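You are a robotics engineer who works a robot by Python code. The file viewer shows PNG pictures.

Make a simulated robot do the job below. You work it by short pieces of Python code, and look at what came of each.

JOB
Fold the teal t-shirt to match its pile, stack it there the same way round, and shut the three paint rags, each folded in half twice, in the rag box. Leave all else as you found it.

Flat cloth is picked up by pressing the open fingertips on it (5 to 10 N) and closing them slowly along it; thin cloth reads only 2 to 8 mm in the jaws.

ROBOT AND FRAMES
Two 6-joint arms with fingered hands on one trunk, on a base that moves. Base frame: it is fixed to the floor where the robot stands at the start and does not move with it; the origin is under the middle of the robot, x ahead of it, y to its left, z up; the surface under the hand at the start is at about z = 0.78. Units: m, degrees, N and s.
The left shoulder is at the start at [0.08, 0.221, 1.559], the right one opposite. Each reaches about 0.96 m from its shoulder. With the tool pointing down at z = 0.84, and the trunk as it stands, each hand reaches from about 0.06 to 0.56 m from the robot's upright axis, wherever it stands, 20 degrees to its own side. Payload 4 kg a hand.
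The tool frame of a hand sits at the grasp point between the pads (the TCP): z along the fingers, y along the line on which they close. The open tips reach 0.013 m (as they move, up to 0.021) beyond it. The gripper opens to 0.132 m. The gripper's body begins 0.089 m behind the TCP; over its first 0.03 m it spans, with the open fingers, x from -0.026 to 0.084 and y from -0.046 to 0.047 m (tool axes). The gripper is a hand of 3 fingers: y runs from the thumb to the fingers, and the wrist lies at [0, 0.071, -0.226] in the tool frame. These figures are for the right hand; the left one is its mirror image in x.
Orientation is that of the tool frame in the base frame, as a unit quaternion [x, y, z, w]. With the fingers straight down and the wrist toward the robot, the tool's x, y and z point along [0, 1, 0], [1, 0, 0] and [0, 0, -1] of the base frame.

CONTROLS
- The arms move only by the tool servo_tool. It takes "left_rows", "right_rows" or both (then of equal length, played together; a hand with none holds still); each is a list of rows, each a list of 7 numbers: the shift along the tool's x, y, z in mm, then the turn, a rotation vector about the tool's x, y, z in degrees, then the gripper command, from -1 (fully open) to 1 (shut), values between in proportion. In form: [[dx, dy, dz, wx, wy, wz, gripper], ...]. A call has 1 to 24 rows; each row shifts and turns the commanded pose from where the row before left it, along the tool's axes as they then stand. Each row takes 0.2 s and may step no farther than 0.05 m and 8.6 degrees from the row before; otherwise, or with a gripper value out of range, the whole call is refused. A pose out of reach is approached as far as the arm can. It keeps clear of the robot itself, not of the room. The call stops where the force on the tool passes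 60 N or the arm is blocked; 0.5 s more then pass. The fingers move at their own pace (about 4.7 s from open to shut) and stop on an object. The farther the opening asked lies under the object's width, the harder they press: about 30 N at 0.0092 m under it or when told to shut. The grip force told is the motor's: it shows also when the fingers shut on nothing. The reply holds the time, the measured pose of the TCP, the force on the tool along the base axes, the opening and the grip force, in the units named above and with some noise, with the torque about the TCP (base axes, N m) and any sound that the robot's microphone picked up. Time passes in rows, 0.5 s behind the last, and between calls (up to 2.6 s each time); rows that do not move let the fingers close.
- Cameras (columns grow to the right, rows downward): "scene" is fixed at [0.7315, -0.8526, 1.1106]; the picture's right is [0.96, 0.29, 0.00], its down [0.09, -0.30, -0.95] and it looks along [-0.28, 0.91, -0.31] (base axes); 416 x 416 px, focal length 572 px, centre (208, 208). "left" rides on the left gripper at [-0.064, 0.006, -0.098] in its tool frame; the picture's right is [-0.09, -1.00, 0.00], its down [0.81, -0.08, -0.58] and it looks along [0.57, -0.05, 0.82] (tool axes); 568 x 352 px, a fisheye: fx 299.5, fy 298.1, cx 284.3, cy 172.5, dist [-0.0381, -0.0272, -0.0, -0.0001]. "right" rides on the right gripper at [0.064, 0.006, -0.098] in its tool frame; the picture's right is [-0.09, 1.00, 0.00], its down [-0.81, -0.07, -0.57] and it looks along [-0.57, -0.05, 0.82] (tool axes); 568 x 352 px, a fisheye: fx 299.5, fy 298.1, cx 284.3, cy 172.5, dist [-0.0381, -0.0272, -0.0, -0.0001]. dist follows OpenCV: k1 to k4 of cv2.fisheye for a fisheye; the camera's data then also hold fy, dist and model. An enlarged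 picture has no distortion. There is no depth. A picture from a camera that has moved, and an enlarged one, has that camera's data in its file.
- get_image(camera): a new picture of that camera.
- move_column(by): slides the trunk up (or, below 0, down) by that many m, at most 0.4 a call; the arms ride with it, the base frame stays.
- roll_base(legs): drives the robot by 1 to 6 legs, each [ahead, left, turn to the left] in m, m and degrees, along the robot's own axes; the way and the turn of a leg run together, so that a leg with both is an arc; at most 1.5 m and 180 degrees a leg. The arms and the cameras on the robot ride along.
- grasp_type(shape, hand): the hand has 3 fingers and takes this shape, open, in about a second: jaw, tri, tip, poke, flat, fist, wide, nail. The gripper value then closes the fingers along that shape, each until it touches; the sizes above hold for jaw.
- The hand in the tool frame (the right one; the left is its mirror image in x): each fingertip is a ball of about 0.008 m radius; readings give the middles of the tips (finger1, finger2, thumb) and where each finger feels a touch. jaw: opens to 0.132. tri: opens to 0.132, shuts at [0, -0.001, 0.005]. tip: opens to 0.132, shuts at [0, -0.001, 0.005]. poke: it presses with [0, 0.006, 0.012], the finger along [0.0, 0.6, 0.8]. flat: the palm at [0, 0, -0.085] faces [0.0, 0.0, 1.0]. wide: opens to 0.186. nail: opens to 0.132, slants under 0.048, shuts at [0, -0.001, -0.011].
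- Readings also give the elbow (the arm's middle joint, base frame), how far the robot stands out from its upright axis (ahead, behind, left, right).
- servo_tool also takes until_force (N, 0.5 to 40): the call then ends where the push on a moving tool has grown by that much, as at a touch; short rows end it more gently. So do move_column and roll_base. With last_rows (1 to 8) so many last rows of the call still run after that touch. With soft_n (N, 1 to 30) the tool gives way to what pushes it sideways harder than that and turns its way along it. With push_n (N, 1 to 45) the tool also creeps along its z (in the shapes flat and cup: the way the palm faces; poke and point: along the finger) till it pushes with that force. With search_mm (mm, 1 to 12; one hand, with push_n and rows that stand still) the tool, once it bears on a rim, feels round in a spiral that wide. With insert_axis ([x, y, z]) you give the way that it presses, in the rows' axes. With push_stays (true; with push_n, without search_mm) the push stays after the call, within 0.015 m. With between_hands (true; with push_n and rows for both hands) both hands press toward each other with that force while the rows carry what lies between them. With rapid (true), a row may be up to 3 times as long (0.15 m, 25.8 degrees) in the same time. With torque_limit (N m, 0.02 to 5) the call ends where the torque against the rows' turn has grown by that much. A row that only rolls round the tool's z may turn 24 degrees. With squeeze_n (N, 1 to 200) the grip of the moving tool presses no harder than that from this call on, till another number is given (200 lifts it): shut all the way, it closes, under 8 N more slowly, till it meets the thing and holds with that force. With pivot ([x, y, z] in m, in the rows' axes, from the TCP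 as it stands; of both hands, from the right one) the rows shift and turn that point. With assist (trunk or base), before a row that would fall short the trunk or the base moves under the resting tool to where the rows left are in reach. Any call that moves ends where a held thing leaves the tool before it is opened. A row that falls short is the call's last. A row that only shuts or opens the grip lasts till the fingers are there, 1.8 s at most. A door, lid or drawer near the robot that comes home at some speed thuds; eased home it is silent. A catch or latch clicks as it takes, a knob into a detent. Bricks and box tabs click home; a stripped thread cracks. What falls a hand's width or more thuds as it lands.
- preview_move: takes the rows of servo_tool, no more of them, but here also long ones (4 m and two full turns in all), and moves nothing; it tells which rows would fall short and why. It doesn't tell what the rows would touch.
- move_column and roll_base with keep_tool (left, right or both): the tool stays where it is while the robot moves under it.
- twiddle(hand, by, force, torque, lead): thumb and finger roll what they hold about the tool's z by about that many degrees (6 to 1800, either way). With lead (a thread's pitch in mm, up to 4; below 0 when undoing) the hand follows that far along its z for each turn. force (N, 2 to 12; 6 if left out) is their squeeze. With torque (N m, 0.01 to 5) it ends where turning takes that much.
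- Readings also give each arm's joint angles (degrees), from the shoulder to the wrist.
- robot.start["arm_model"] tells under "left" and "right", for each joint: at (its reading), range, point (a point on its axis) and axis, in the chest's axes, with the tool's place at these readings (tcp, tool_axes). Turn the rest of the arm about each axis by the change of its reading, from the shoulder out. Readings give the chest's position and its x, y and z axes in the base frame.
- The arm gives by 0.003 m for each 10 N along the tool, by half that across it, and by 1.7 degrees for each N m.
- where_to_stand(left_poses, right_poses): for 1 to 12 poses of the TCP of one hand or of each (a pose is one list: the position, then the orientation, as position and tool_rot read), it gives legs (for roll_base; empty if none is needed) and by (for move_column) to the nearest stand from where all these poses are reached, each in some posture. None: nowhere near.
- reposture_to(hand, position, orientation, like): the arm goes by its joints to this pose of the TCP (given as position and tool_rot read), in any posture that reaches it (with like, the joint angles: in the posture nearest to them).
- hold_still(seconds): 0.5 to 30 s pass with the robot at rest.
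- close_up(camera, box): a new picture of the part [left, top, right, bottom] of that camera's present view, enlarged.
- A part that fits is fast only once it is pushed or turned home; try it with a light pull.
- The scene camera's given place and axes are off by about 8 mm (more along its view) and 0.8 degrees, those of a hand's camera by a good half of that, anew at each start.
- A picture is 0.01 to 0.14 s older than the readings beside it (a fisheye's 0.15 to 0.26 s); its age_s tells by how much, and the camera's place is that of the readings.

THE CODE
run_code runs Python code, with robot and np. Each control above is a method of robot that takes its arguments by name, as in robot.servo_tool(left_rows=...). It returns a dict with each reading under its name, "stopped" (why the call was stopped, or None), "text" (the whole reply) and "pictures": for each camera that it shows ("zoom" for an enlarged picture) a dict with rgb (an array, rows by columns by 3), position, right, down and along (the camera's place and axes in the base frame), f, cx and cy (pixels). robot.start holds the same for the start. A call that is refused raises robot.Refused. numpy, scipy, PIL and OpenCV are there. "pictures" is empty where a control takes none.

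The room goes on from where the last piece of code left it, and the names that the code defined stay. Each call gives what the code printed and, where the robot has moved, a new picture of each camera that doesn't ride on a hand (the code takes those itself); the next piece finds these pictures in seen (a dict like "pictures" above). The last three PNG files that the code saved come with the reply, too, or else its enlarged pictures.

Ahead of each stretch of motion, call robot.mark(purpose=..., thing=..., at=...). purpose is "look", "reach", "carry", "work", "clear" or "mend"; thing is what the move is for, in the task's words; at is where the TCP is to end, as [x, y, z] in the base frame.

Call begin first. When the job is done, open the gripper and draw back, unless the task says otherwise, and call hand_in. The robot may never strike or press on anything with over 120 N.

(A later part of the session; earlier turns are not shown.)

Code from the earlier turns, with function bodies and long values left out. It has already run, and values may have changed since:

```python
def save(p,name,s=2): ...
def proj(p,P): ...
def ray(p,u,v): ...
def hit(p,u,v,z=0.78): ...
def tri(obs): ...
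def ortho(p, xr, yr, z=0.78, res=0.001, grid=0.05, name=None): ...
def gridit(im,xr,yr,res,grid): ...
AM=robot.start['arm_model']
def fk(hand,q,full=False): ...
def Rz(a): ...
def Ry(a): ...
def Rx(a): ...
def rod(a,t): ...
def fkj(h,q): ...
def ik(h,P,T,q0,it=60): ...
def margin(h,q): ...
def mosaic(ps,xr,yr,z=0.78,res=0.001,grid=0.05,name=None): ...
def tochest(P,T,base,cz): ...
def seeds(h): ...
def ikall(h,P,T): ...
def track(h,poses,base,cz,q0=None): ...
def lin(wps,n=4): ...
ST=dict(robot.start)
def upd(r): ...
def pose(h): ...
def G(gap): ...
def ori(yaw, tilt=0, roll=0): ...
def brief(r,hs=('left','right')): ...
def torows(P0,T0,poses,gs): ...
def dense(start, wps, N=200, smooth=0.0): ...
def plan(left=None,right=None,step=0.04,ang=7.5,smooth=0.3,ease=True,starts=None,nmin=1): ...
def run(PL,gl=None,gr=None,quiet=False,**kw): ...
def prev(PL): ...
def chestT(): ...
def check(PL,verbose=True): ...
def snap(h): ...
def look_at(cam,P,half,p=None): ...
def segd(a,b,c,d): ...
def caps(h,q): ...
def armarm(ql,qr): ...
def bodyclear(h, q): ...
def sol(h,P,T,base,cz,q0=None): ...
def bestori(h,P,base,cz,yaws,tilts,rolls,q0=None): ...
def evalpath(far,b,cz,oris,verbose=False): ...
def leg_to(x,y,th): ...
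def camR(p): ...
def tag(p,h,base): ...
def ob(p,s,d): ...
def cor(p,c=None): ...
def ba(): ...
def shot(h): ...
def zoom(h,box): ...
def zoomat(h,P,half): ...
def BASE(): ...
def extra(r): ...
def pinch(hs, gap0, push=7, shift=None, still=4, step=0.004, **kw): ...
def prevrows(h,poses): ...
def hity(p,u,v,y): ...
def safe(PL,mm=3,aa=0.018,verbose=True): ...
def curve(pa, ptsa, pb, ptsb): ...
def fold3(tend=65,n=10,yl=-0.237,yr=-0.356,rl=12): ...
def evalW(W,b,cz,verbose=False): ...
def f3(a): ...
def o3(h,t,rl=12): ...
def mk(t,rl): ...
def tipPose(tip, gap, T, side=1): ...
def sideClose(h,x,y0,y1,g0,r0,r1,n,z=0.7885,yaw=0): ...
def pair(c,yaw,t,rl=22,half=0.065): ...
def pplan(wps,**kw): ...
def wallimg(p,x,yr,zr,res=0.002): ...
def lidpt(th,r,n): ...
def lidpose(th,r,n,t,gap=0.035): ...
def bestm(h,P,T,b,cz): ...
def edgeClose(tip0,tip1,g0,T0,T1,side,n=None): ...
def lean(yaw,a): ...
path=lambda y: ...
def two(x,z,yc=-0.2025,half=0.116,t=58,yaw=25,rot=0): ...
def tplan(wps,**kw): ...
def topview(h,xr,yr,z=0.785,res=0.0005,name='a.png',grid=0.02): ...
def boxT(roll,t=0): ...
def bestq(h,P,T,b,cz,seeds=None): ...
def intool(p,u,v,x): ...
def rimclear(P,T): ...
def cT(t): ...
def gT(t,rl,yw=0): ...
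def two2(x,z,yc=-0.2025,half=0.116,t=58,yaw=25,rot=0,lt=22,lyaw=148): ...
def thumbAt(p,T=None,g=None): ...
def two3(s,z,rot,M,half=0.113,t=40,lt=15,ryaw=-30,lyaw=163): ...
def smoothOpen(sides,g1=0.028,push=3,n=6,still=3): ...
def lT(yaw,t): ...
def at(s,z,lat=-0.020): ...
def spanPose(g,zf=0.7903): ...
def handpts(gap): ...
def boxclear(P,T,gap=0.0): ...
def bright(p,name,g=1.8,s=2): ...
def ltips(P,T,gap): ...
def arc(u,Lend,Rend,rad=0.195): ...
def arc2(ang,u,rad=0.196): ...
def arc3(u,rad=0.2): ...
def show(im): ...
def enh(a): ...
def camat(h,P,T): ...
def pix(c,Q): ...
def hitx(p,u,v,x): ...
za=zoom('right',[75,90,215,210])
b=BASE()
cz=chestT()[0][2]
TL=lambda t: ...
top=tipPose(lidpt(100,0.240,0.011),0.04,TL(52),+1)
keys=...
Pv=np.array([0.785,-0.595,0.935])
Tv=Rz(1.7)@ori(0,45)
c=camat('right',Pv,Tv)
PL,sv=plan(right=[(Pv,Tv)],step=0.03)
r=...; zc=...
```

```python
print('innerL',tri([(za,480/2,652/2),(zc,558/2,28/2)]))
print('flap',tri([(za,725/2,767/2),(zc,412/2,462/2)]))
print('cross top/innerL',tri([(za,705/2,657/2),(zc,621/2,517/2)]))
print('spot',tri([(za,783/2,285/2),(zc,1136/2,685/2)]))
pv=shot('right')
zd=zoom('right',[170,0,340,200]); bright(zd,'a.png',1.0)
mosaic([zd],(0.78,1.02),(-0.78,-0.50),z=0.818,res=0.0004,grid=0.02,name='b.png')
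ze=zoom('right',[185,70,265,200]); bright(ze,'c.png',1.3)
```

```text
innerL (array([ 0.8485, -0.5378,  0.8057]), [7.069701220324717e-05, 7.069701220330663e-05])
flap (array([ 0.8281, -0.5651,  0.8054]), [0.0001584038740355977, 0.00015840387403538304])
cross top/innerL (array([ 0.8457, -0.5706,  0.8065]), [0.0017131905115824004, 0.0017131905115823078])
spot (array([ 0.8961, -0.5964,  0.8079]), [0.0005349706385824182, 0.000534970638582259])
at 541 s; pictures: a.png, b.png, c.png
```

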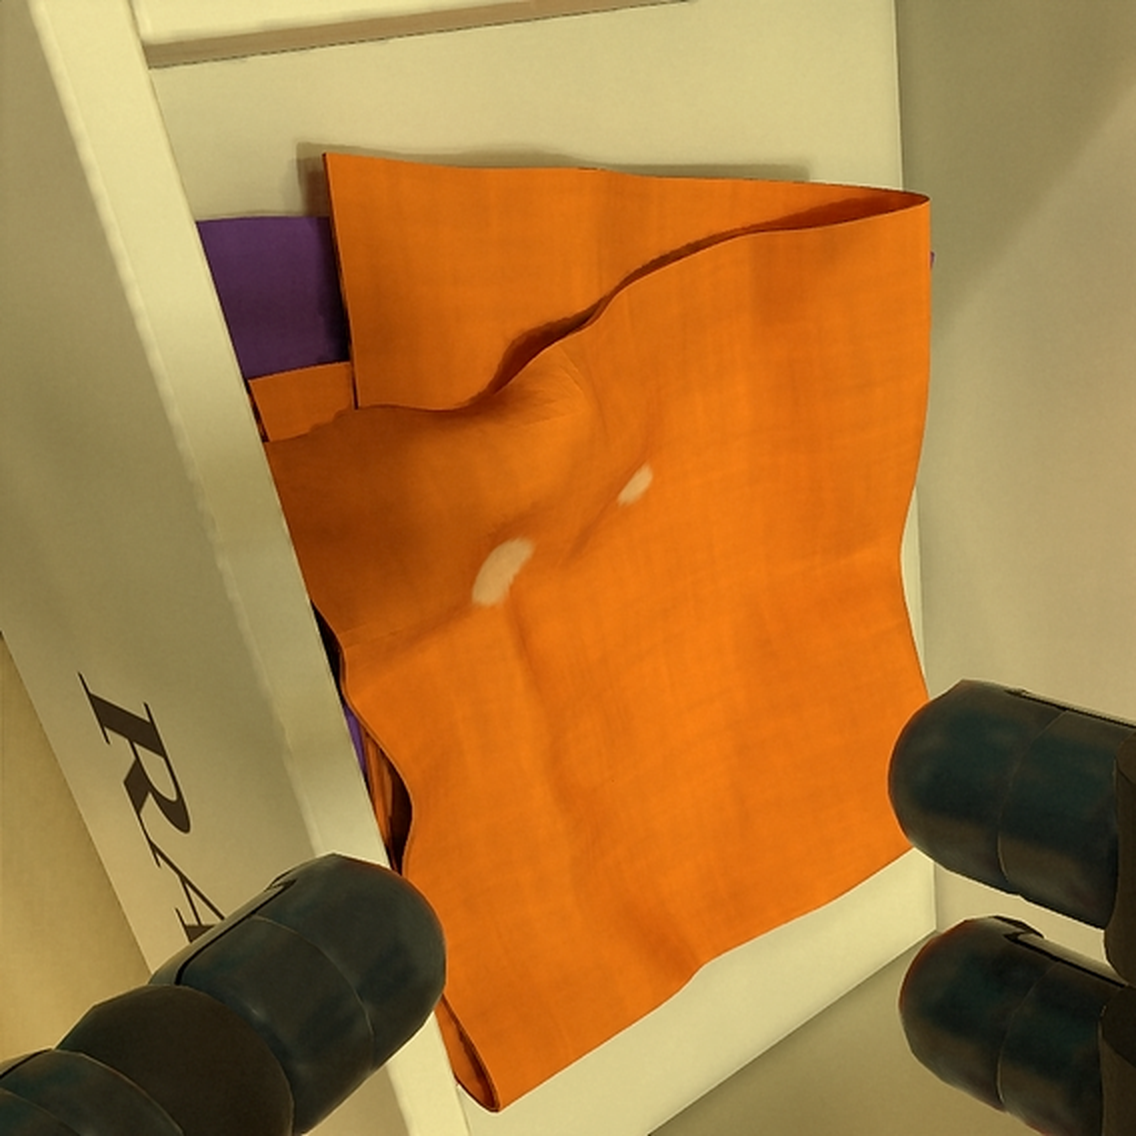

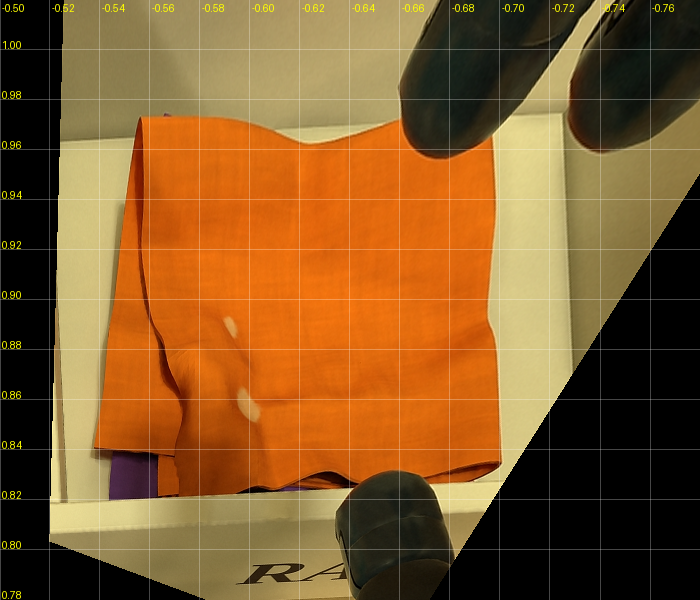

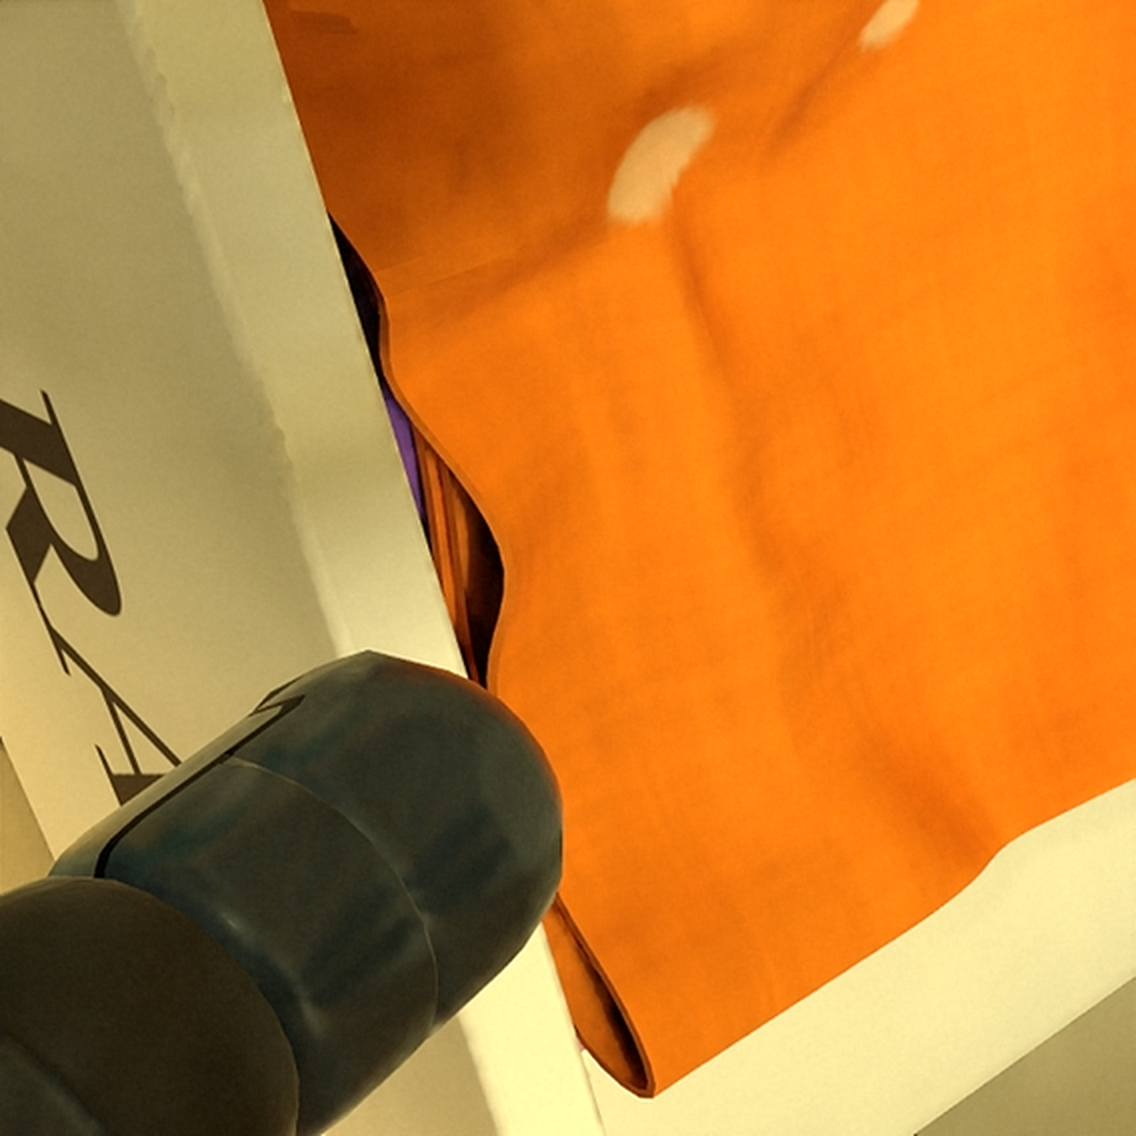

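```python
P,T=pose('right')
PL,sv=plan(right=[(np.array([0.805,-0.603,0.932]),T)],step=0.02)
robot.mark(purpose='look',thing='orange paint rag in the rag box',at=[0.805,-0.603,0.932])
r=run(PL)
zf=zoomat('right',[0.83,-0.59,0.806],45); bright(zf,'a.png',1.4)
zg=zoomat('right',[0.825,-0.60,0.806],24); bright(zg,'b.png',2.2)
```

```text
t=542.4 stopped=None
  right p=[0.8052, -0.6031, 0.9317] F=[0.8, -2.9, 0.6] gap=0.04 gf=0.1 q=[-2.7, -7.8, 0.0, 108.8, -0.1, -95.8, 1.2]
at 542 s; pictures: scene, a.png, b.png
```

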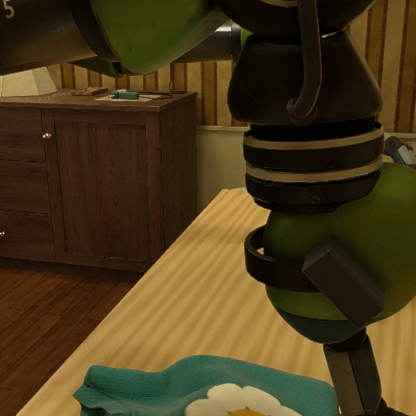

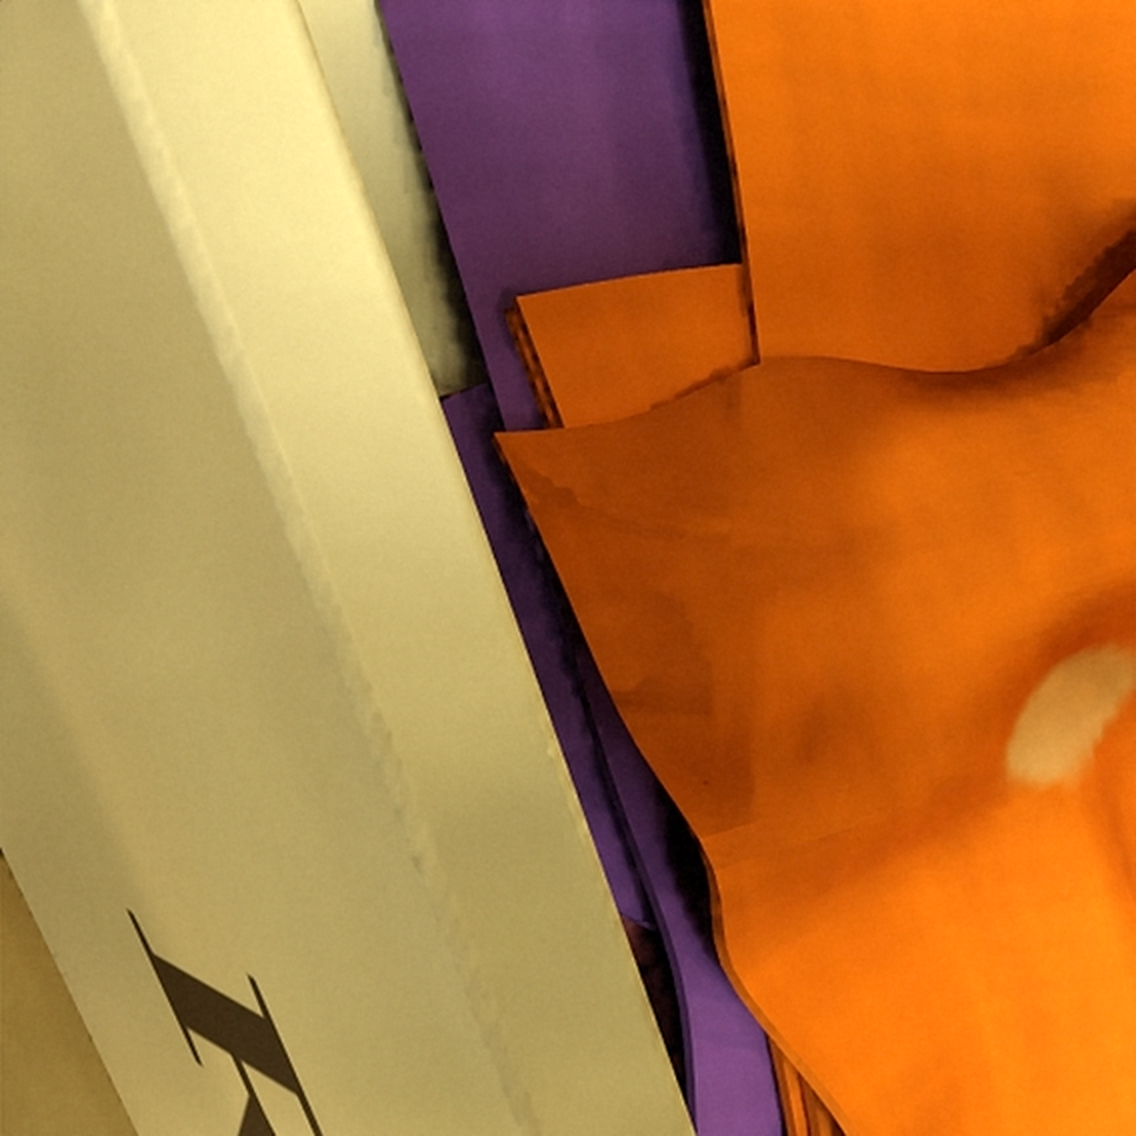

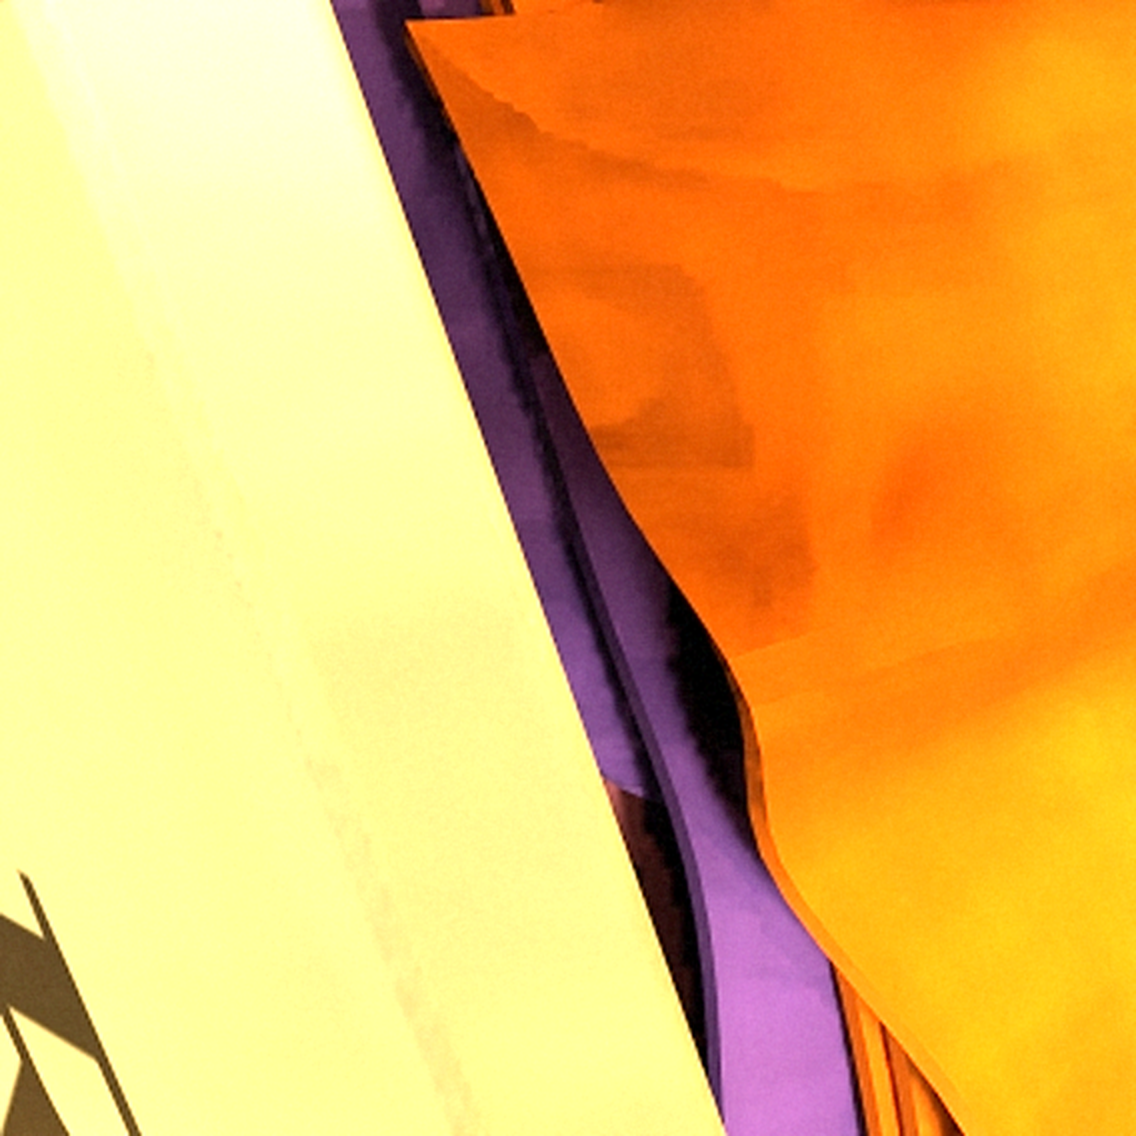

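```python
zh=zoomat('right',[0.829,-0.567,0.805],14); bright(zh,'a.png',1.7)
print('A',np.round(hit(zf,495/2,435/2,0.806),4),'C',np.round(hit(zf,517/2,297/2,0.8055),4))
```

```text
A [ 0.8238 -0.574   0.806 ] C [ 0.8284 -0.5659  0.8055]
at 542 s; pictures: a.png
```

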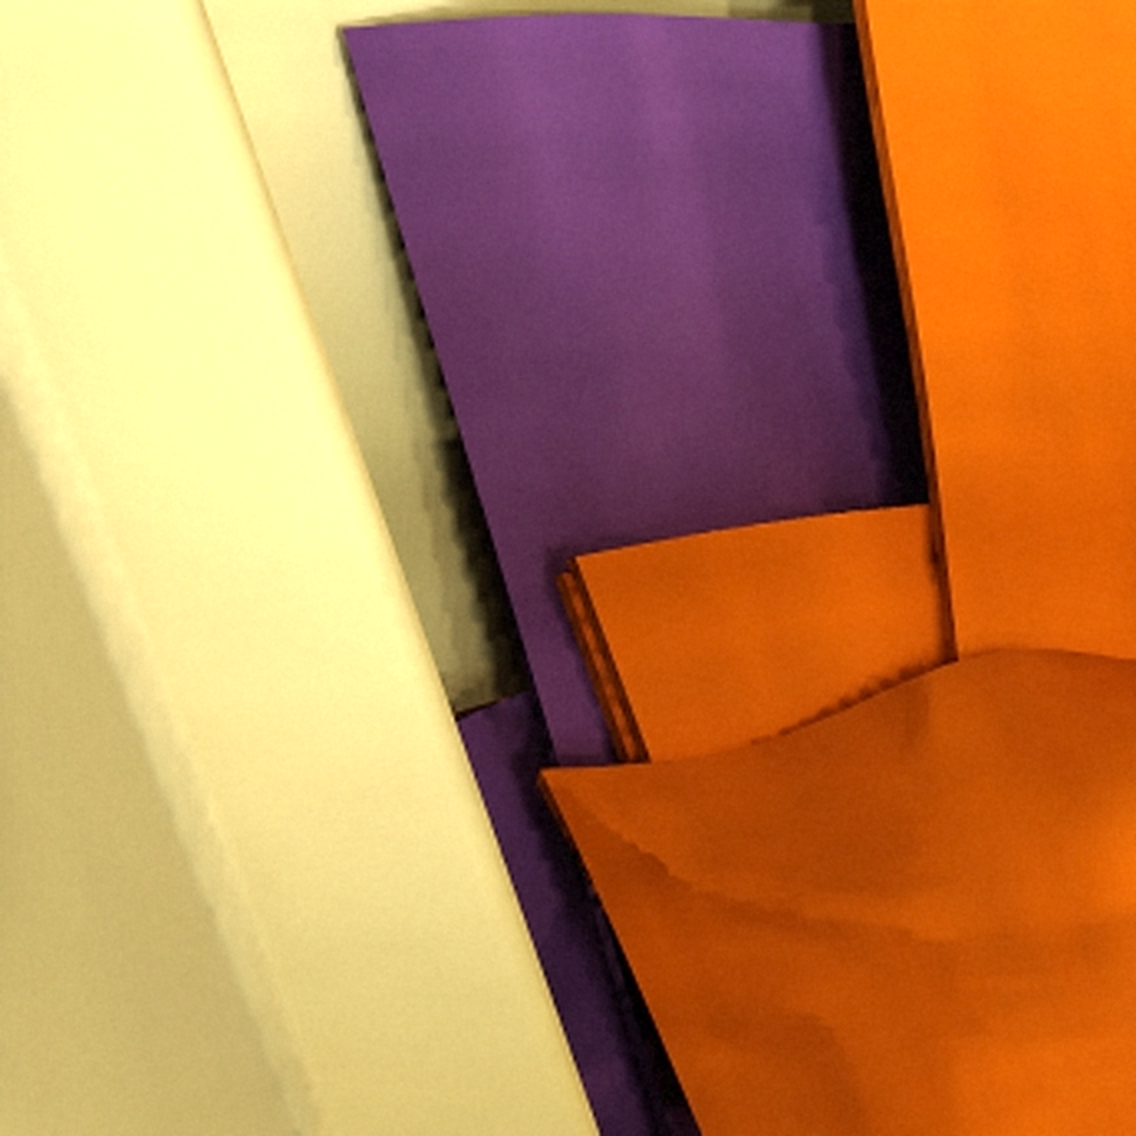

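```python
Pm=np.array([0.845,-0.635,0.905]); Tm=Rz(1.7)@ori(-45,24)
c=camat('right',Pm,Tm); print(np.round(c['pos'],3),[pix(c,Q) for Q in [(0.81,-0.59,0.80),(0.83,-0.57,0.806),(0.83,-0.63,0.81)]])
PL,sv=plan(right=[(Pm,Tm)],step=0.03)
print(np.round([boxclear(P,T,0.03) for P,T in PL['right']],3))
if safe(PL):
    robot.mark(purpose='mend',thing='orange paint rag (smooth the top layer)',at=[0.84,-0.66,0.83])
    r=run(PL,gr=list(np.linspace(G(0.04),G(0.015),len(sv))))
    save(shot('right'),'a.png'); zi=zoomat('right',[0.83,-0.60,0.806],70); bright(zi,'b.png',1.4)
```

```text
[ 0.849 -0.594  1.015] [(167, 131, 0.218), (161, 92, 0.211), (229, 142, 0.209)]
[0.035 0.031 0.028 0.025 0.023 0.021 0.02  0.022]
right rows 8 min margin 8 bad [] end q [   9.    9.    0.   88.   27. -107.   34.]
arm-arm min 0.263 at 0
t=544.6 stopped=None
  right p=[0.8448, -0.6347, 0.9052] F=[0.5, -1.3, 0.6] gap=0.0144 gf=0.1 q=[8.4, 8.7, 0.0, 88.7, 26.7, -107.1, 34.7]
at 545 s; pictures: scene, a.png, b.png
```

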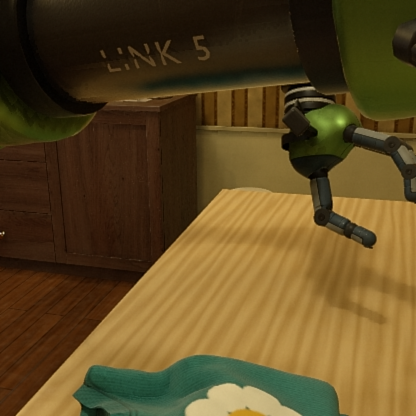

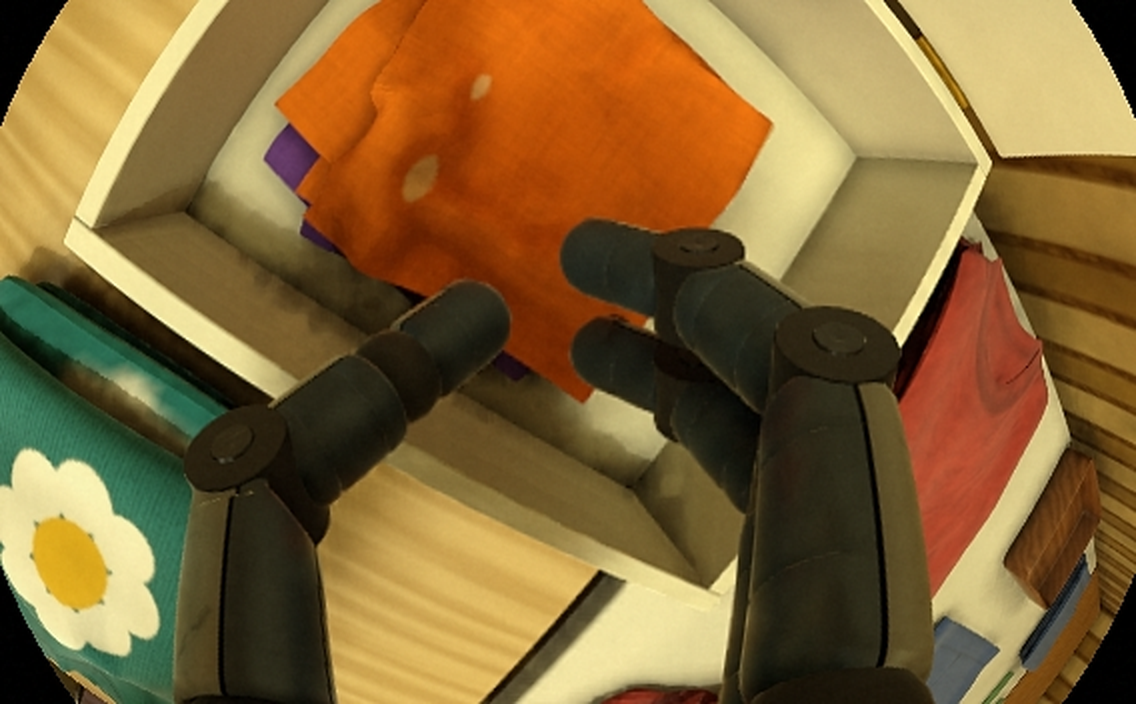

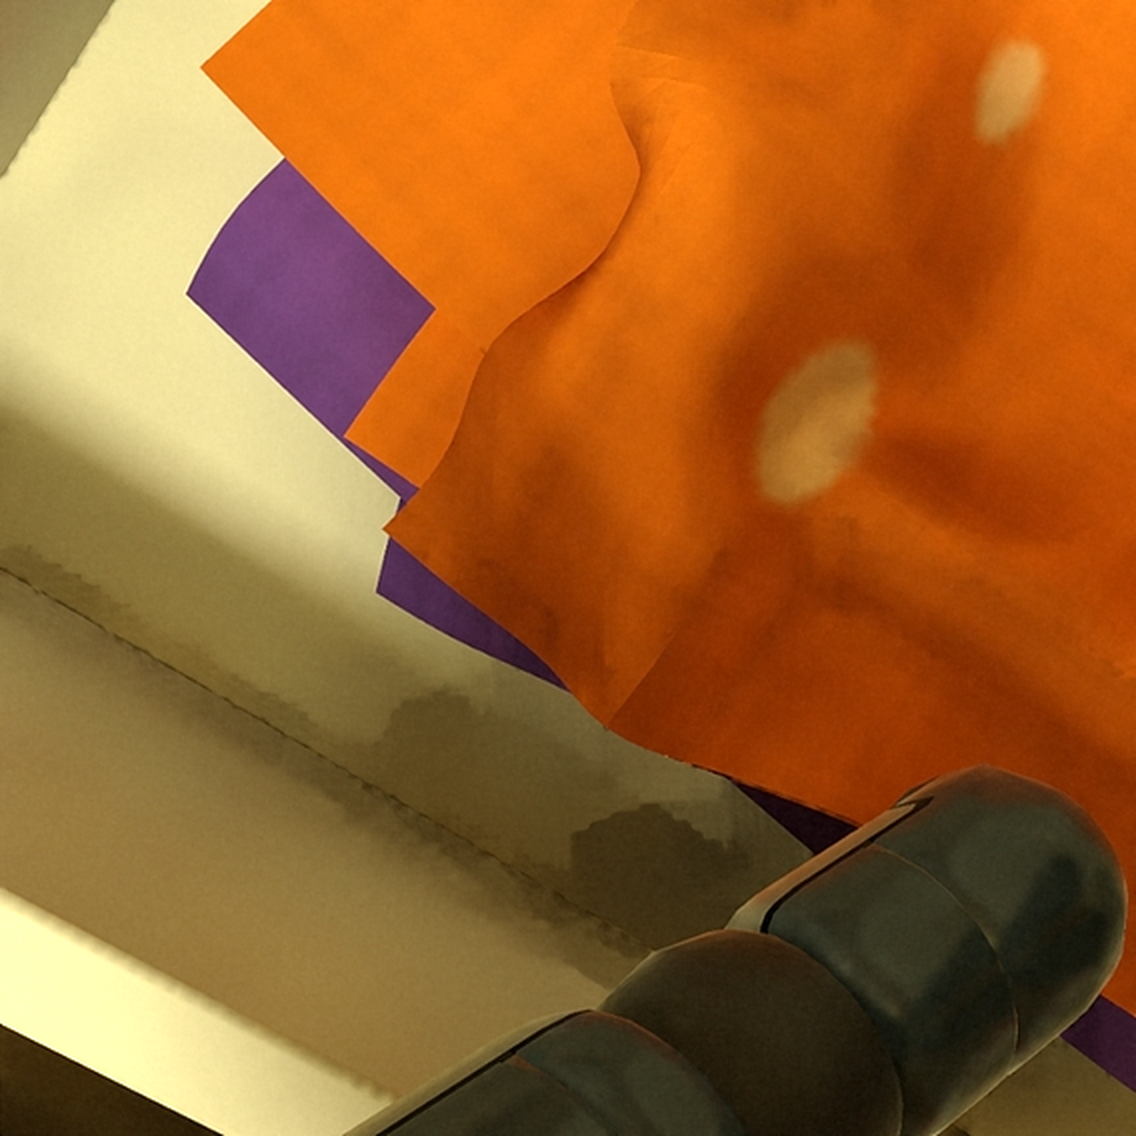

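```python
print('kink',tri([(zf,705/2,838/2),(zi,608/2,727/2)]))
print('A',tri([(zf,495/2,435/2),(zi,384/2,529/2)]))
print('C',tri([(zf,517/2,297/2),(zi,345/2,436/2)]))
print('spot1',tri([(zc,898/2,828/2),(zi,818/2,422/2)]))
print('spot2',tri([(zd,636/2,486/2),(zi,1010/2,90/2)]))
print('B',tri([(zc,558/2,28/2),(zi,202/2,68/2)]))
print('purple1',tri([(zh,343/2,28/2),(zi,187/2,294/2)]))
# hem hump: ray from ze onto the vertical plane through the hem seen in zi
for u,v in [(650,748),(720,775),(790,798),(855,825)]: print(np.round(hit(zi,u/2,v/2,0.815),3))
for u,v in [(383,290),(390,380),(450,465),(503,560),(488,680)]: print([np.round(hitx(ze,u/2,v/2,x),3).tolist() for x in (0.826,0.83)])
```

```text
kink (array([ 0.8221, -0.6001,  0.8241]), [0.0009935351243998895, 0.0009935351243998865])
A (array([ 0.8231, -0.5736,  0.8078]), [0.00012073973294147124, 0.00012073973294151383])
C (array([ 0.8284, -0.5658,  0.8057]), [7.416740044439663e-05, 7.41674004444647e-05])
spot1 (array([ 0.8579, -0.5998,  0.8183]), [0.0006169736843239173, 0.0006169736843238113])
spot2 (array([ 0.8968, -0.5959,  0.8089]), [0.0009359576196850932, 0.0009359576196851944])
B (array([ 0.8493, -0.5381,  0.8042]), [0.00035905660868963175, 0.0003590566086895857])
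purple1 (array([ 0.8298, -0.5455,  0.7943]), [7.947942188928421e-05, 7.947942188937827e-05])
[ 0.821 -0.606  0.815]
[ 0.823 -0.613  0.815]
[ 0.825 -0.62   0.815]
[ 0.826 -0.627  0.815]
[[0.826, -0.602, 0.818], [0.83, -0.605, 0.811]]
[[0.826, -0.611, 0.815], [0.83, -0.614, 0.808]]
[[0.826, -0.618, 0.823], [0.83, -0.621, 0.815]]
[[0.826, -0.626, 0.829], [0.83, -0.63, 0.821]]
[[0.826, -0.641, 0.82], [0.83, -0.646, 0.813]]
at 545 s; pictures: none, as the robot has not moved
```

```python
W=[(np.array([0.848,-0.665,0.868]),Rz(1.7)@Rx(8)@ori(-75,8)),(np.array([0.845,-0.662,0.838]),boxT(14,2)),(np.array([0.843,-0.645,0.830]),boxT(18,1)),(np.array([0.842,-0.61,0.8295]),boxT(20,1)),(np.array([0.842,-0.577,0.8295]),boxT(20,1)),(np.array([0.845,-0.572,0.845]),boxT(20,1)),(np.array([0.86,-0.595,0.895]),Rz(1.7)@Rx(10)@ori(-75,10))]
PL,sv=plan(right=W,step=0.016,smooth=0.25)
N=len(sv); gs=[max(0.0,0.0144*(1-s/1.5)) for s in sv]
cl=np.round([boxclear(P,T,g) for (P,T),g in zip(PL['right'],gs)],3); print(N,cl)
print([round(float(ltips(P,T,0)[:,2].min()),4) for P,T in PL['right']])
ok=safe(PL); print(ok)
```

```text
19 [0.024 0.022 0.022 0.022 0.024 0.027 0.024 0.02  0.019 0.019 0.019 0.019 0.019 0.021 0.022 0.026 0.033 0.039 0.042]
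[0.8955, 0.8876, 0.8799, 0.8723, 0.8649, 0.8558, 0.8437, 0.8329, 0.8248, 0.8224, 0.8221, 0.8219, 0.8219, 0.8264, 0.8405, 0.8535, 0.8667, 0.88, 0.8866]
right rows 19 min margin 8 bad [] end q [  10.   17.    0.   73.   48. -100.   65.]
arm-arm min 0.261 at 14
True
at 545 s; pictures: scene
```

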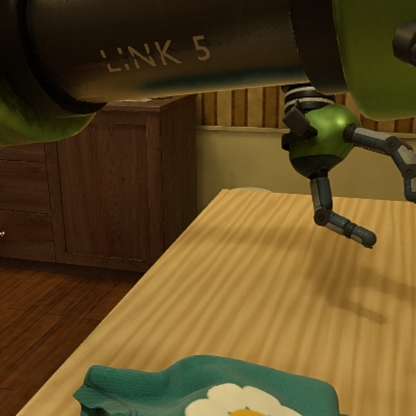

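```python
robot.mark(purpose='mend',thing='orange paint rag (smooth the top layer)',at=[0.842,-0.577,0.83])
r=run(PL,gr=[G(g) if g>0.002 else G(0.002) for g in gs])
save(shot('right'),'a.png'); topview('right',(0.78,1.02),(-0.78,-0.50),z=0.808,name='b.png')
```

```text
t=549.0 stopped=None
  right p=[0.8603, -0.5957, 0.8947] F=[-0.1, -0.7, 0.4] gap=0.0 gf=3.0 q=[9.6, 15.8, 0.0, 74.8, 47.6, -100.2, 64.9]
at 549 s; pictures: scene, a.png, b.png
```

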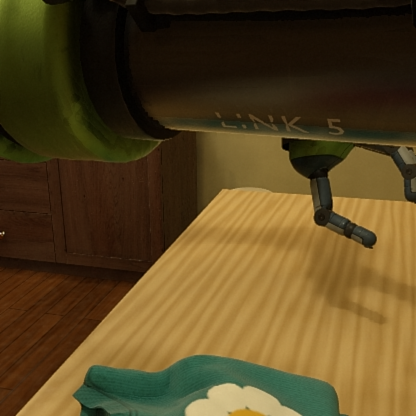

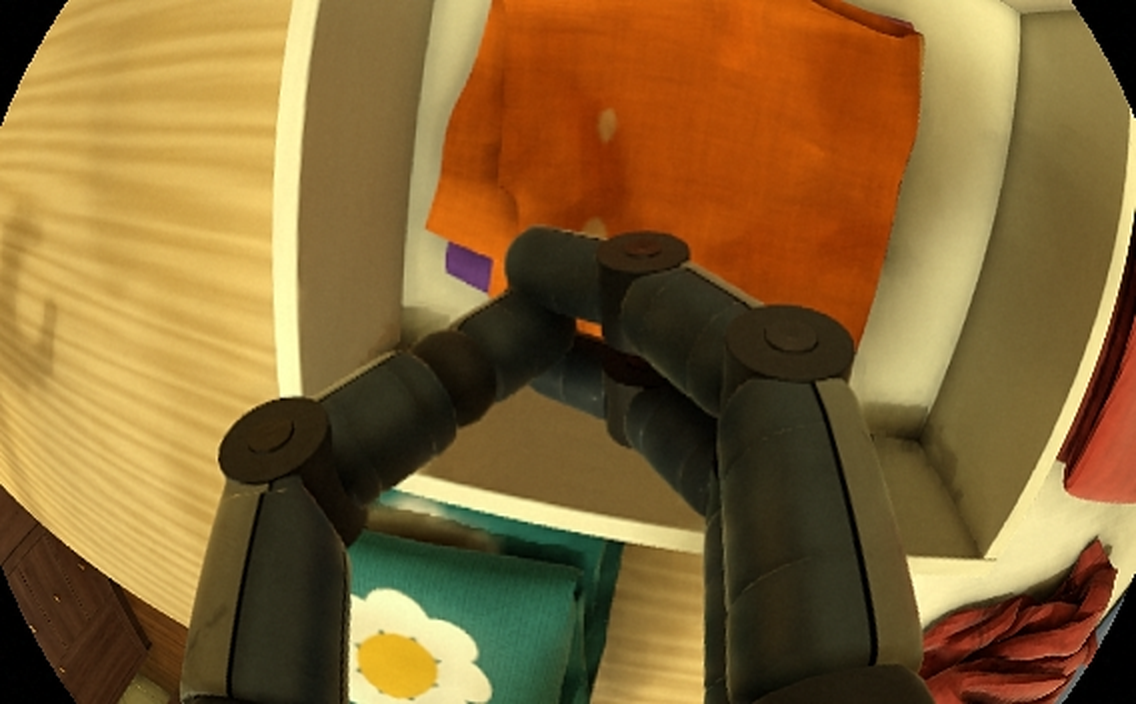

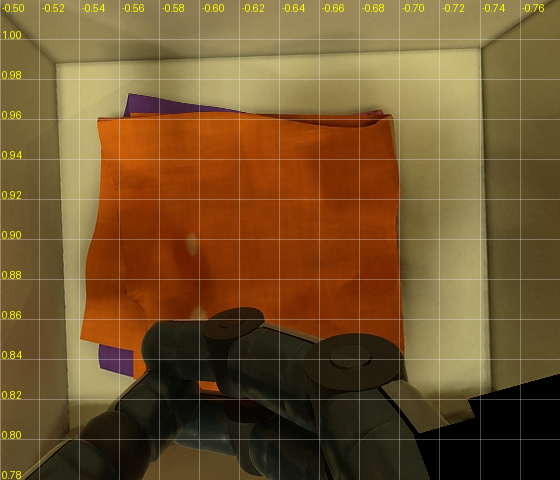

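```python
Pm=np.array([0.885,-0.635,0.955]); Tm=Rz(1.7)@ori(-42,32)
c=camat('right',Pm,Tm); print(np.round(c['pos'],3),[pix(c,Q) for Q in [(0.82,-0.56,0.806),(0.83,-0.63,0.81)]])
PL,sv=plan(right=[(Pm,Tm)],step=0.03)
if safe(PL):
    robot.mark(purpose='reach',thing='rag box lid',at=[1.044,-0.697,1.084])
    r=run(PL,gr=list(np.linspace(G(0.002),G(0.04),len(sv))))
    save(shot('right'),'a.png'); zj=zoomat('right',[0.84,-0.59,0.806],60); bright(zj,'b.png',1.4)
    mosaic([zj],(0.80,0.92),(-0.66,-0.52),z=0.807,res=0.0002,grid=0.02,name='c.png')
```

```text
[ 0.872 -0.592  1.063] [(110, 147, 0.264), (179, 186, 0.259)]
right rows 7 min margin 9 bad [] end q [   8.   11.    0.   92.   26. -106.   32.]
arm-arm min 0.282 at 0
t=551.0 stopped=None
  right p=[0.8847, -0.6346, 0.9552] F=[0.8, -1.7, 0.3] gap=0.0396 gf=0.1 q=[8.0, 11.0, 0.0, 93.0, 26.3, -106.9, 31.6]
at 551 s; pictures: scene, a.png, b.png, c.png
```

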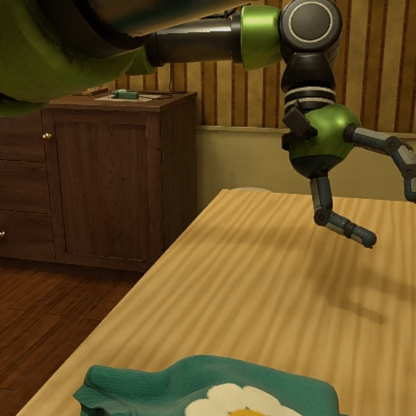

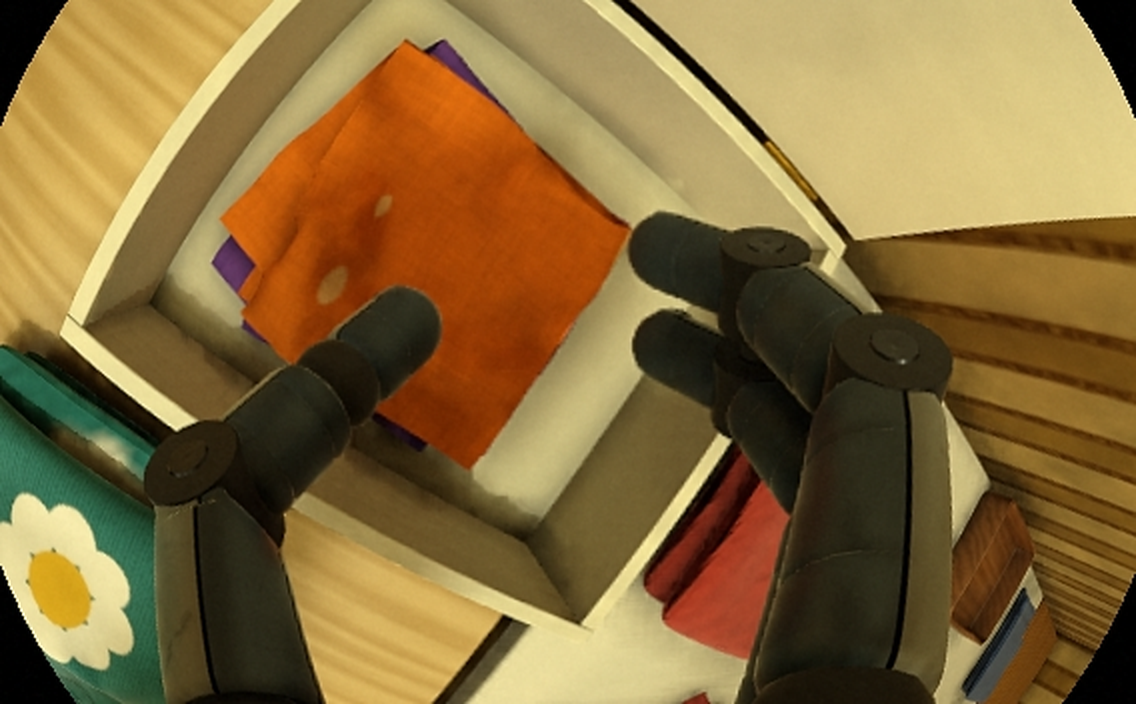

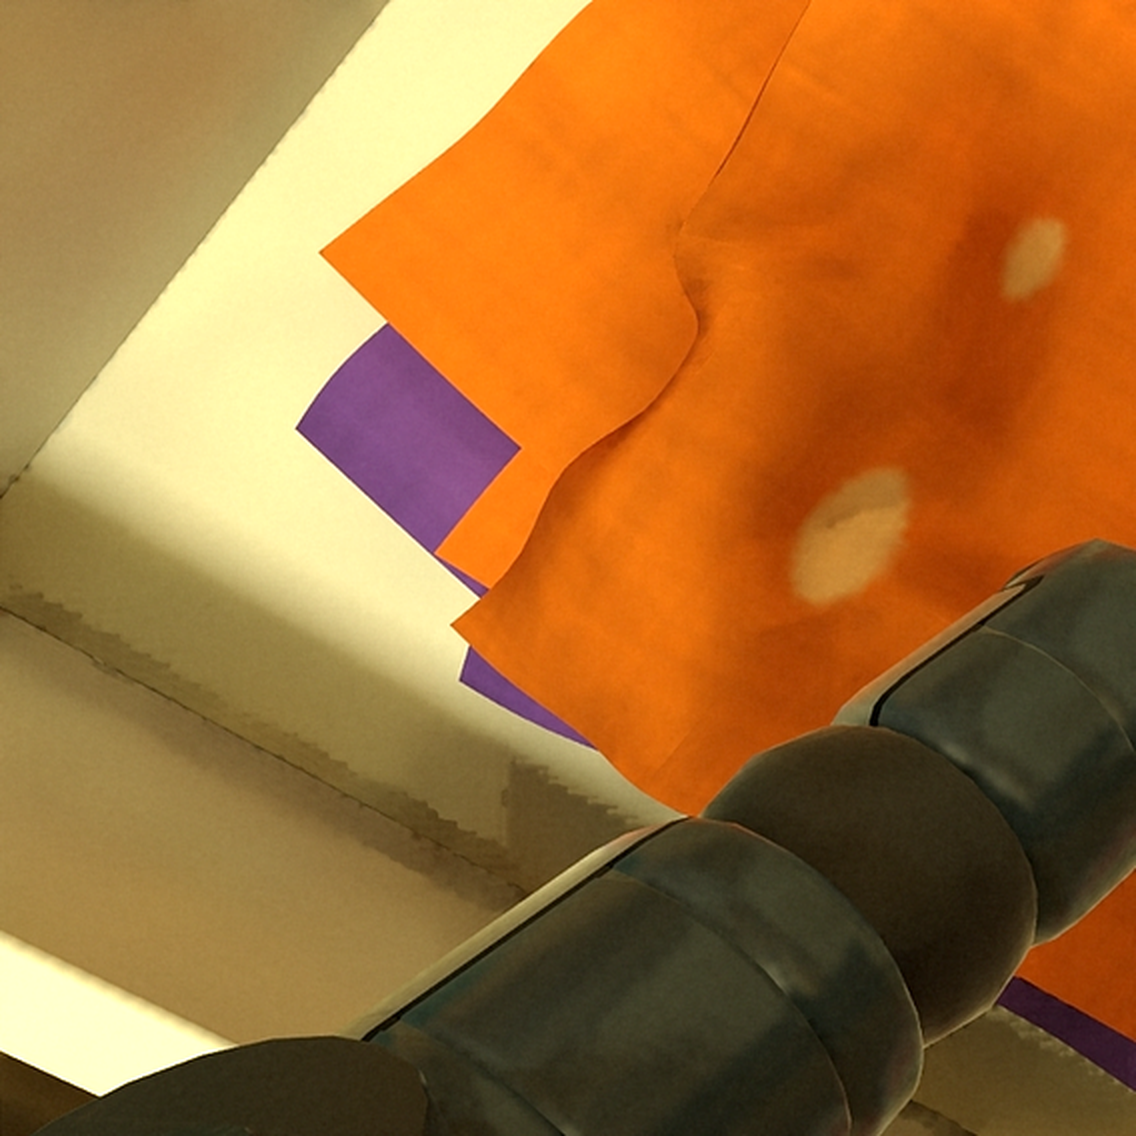

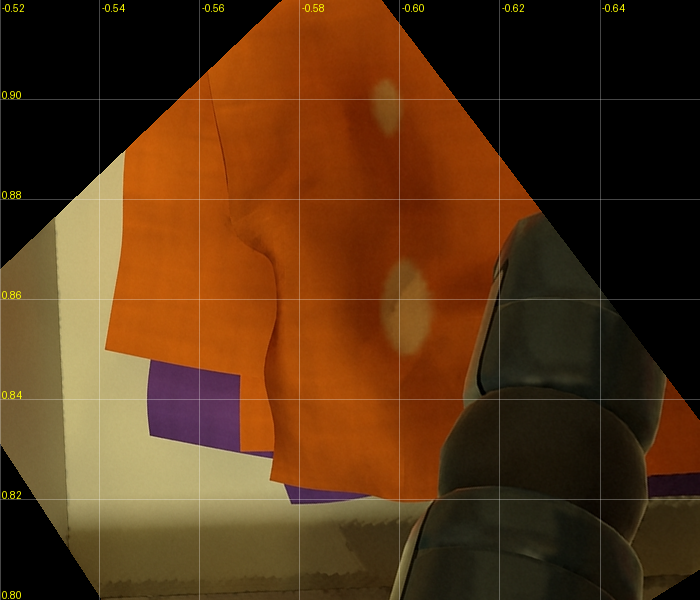

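```python
W=[(np.array([0.945,-0.68,1.06]),Rz(1.7)@ori(-12,48)),(np.array([0.99,-0.697,1.105]),TL(52)),(np.array([1.018,-0.697,1.107]),TL(52))]
PL,sv=plan(right=W,step=0.03)
if safe(PL):
    robot.mark(purpose='reach',thing='rag box lid',at=[1.044,-0.697,1.084])
    r=run(PL)
    pA=shot('right'); save(pA,'a.png')
    zk=zoomat('right',lidpt(100,0.233,0.004),70); bright(zk,'b.png',1.0)
    print(ltips(*pose('right'),0.04))
```

```text
right rows 9 min margin 5 bad [] end q [   9.   27.    0.   90.    2. -106.  -10.]
arm-arm min 0.320 at 0
t=553.2 stopped=None
  right p=[1.0177, -0.6967, 1.107] F=[0.9, -3.5, 0.4] gap=0.0398 gf=0.0 q=[8.7, 26.7, 0.0, 91.8, 2.2, -106.4, -9.8]
[[ 1.0384 -0.684   1.126 ]
 [ 1.0392 -0.708   1.1261]
 [ 1.0037 -0.6972  1.0824]]
at 553 s; pictures: scene, a.png, b.png
```

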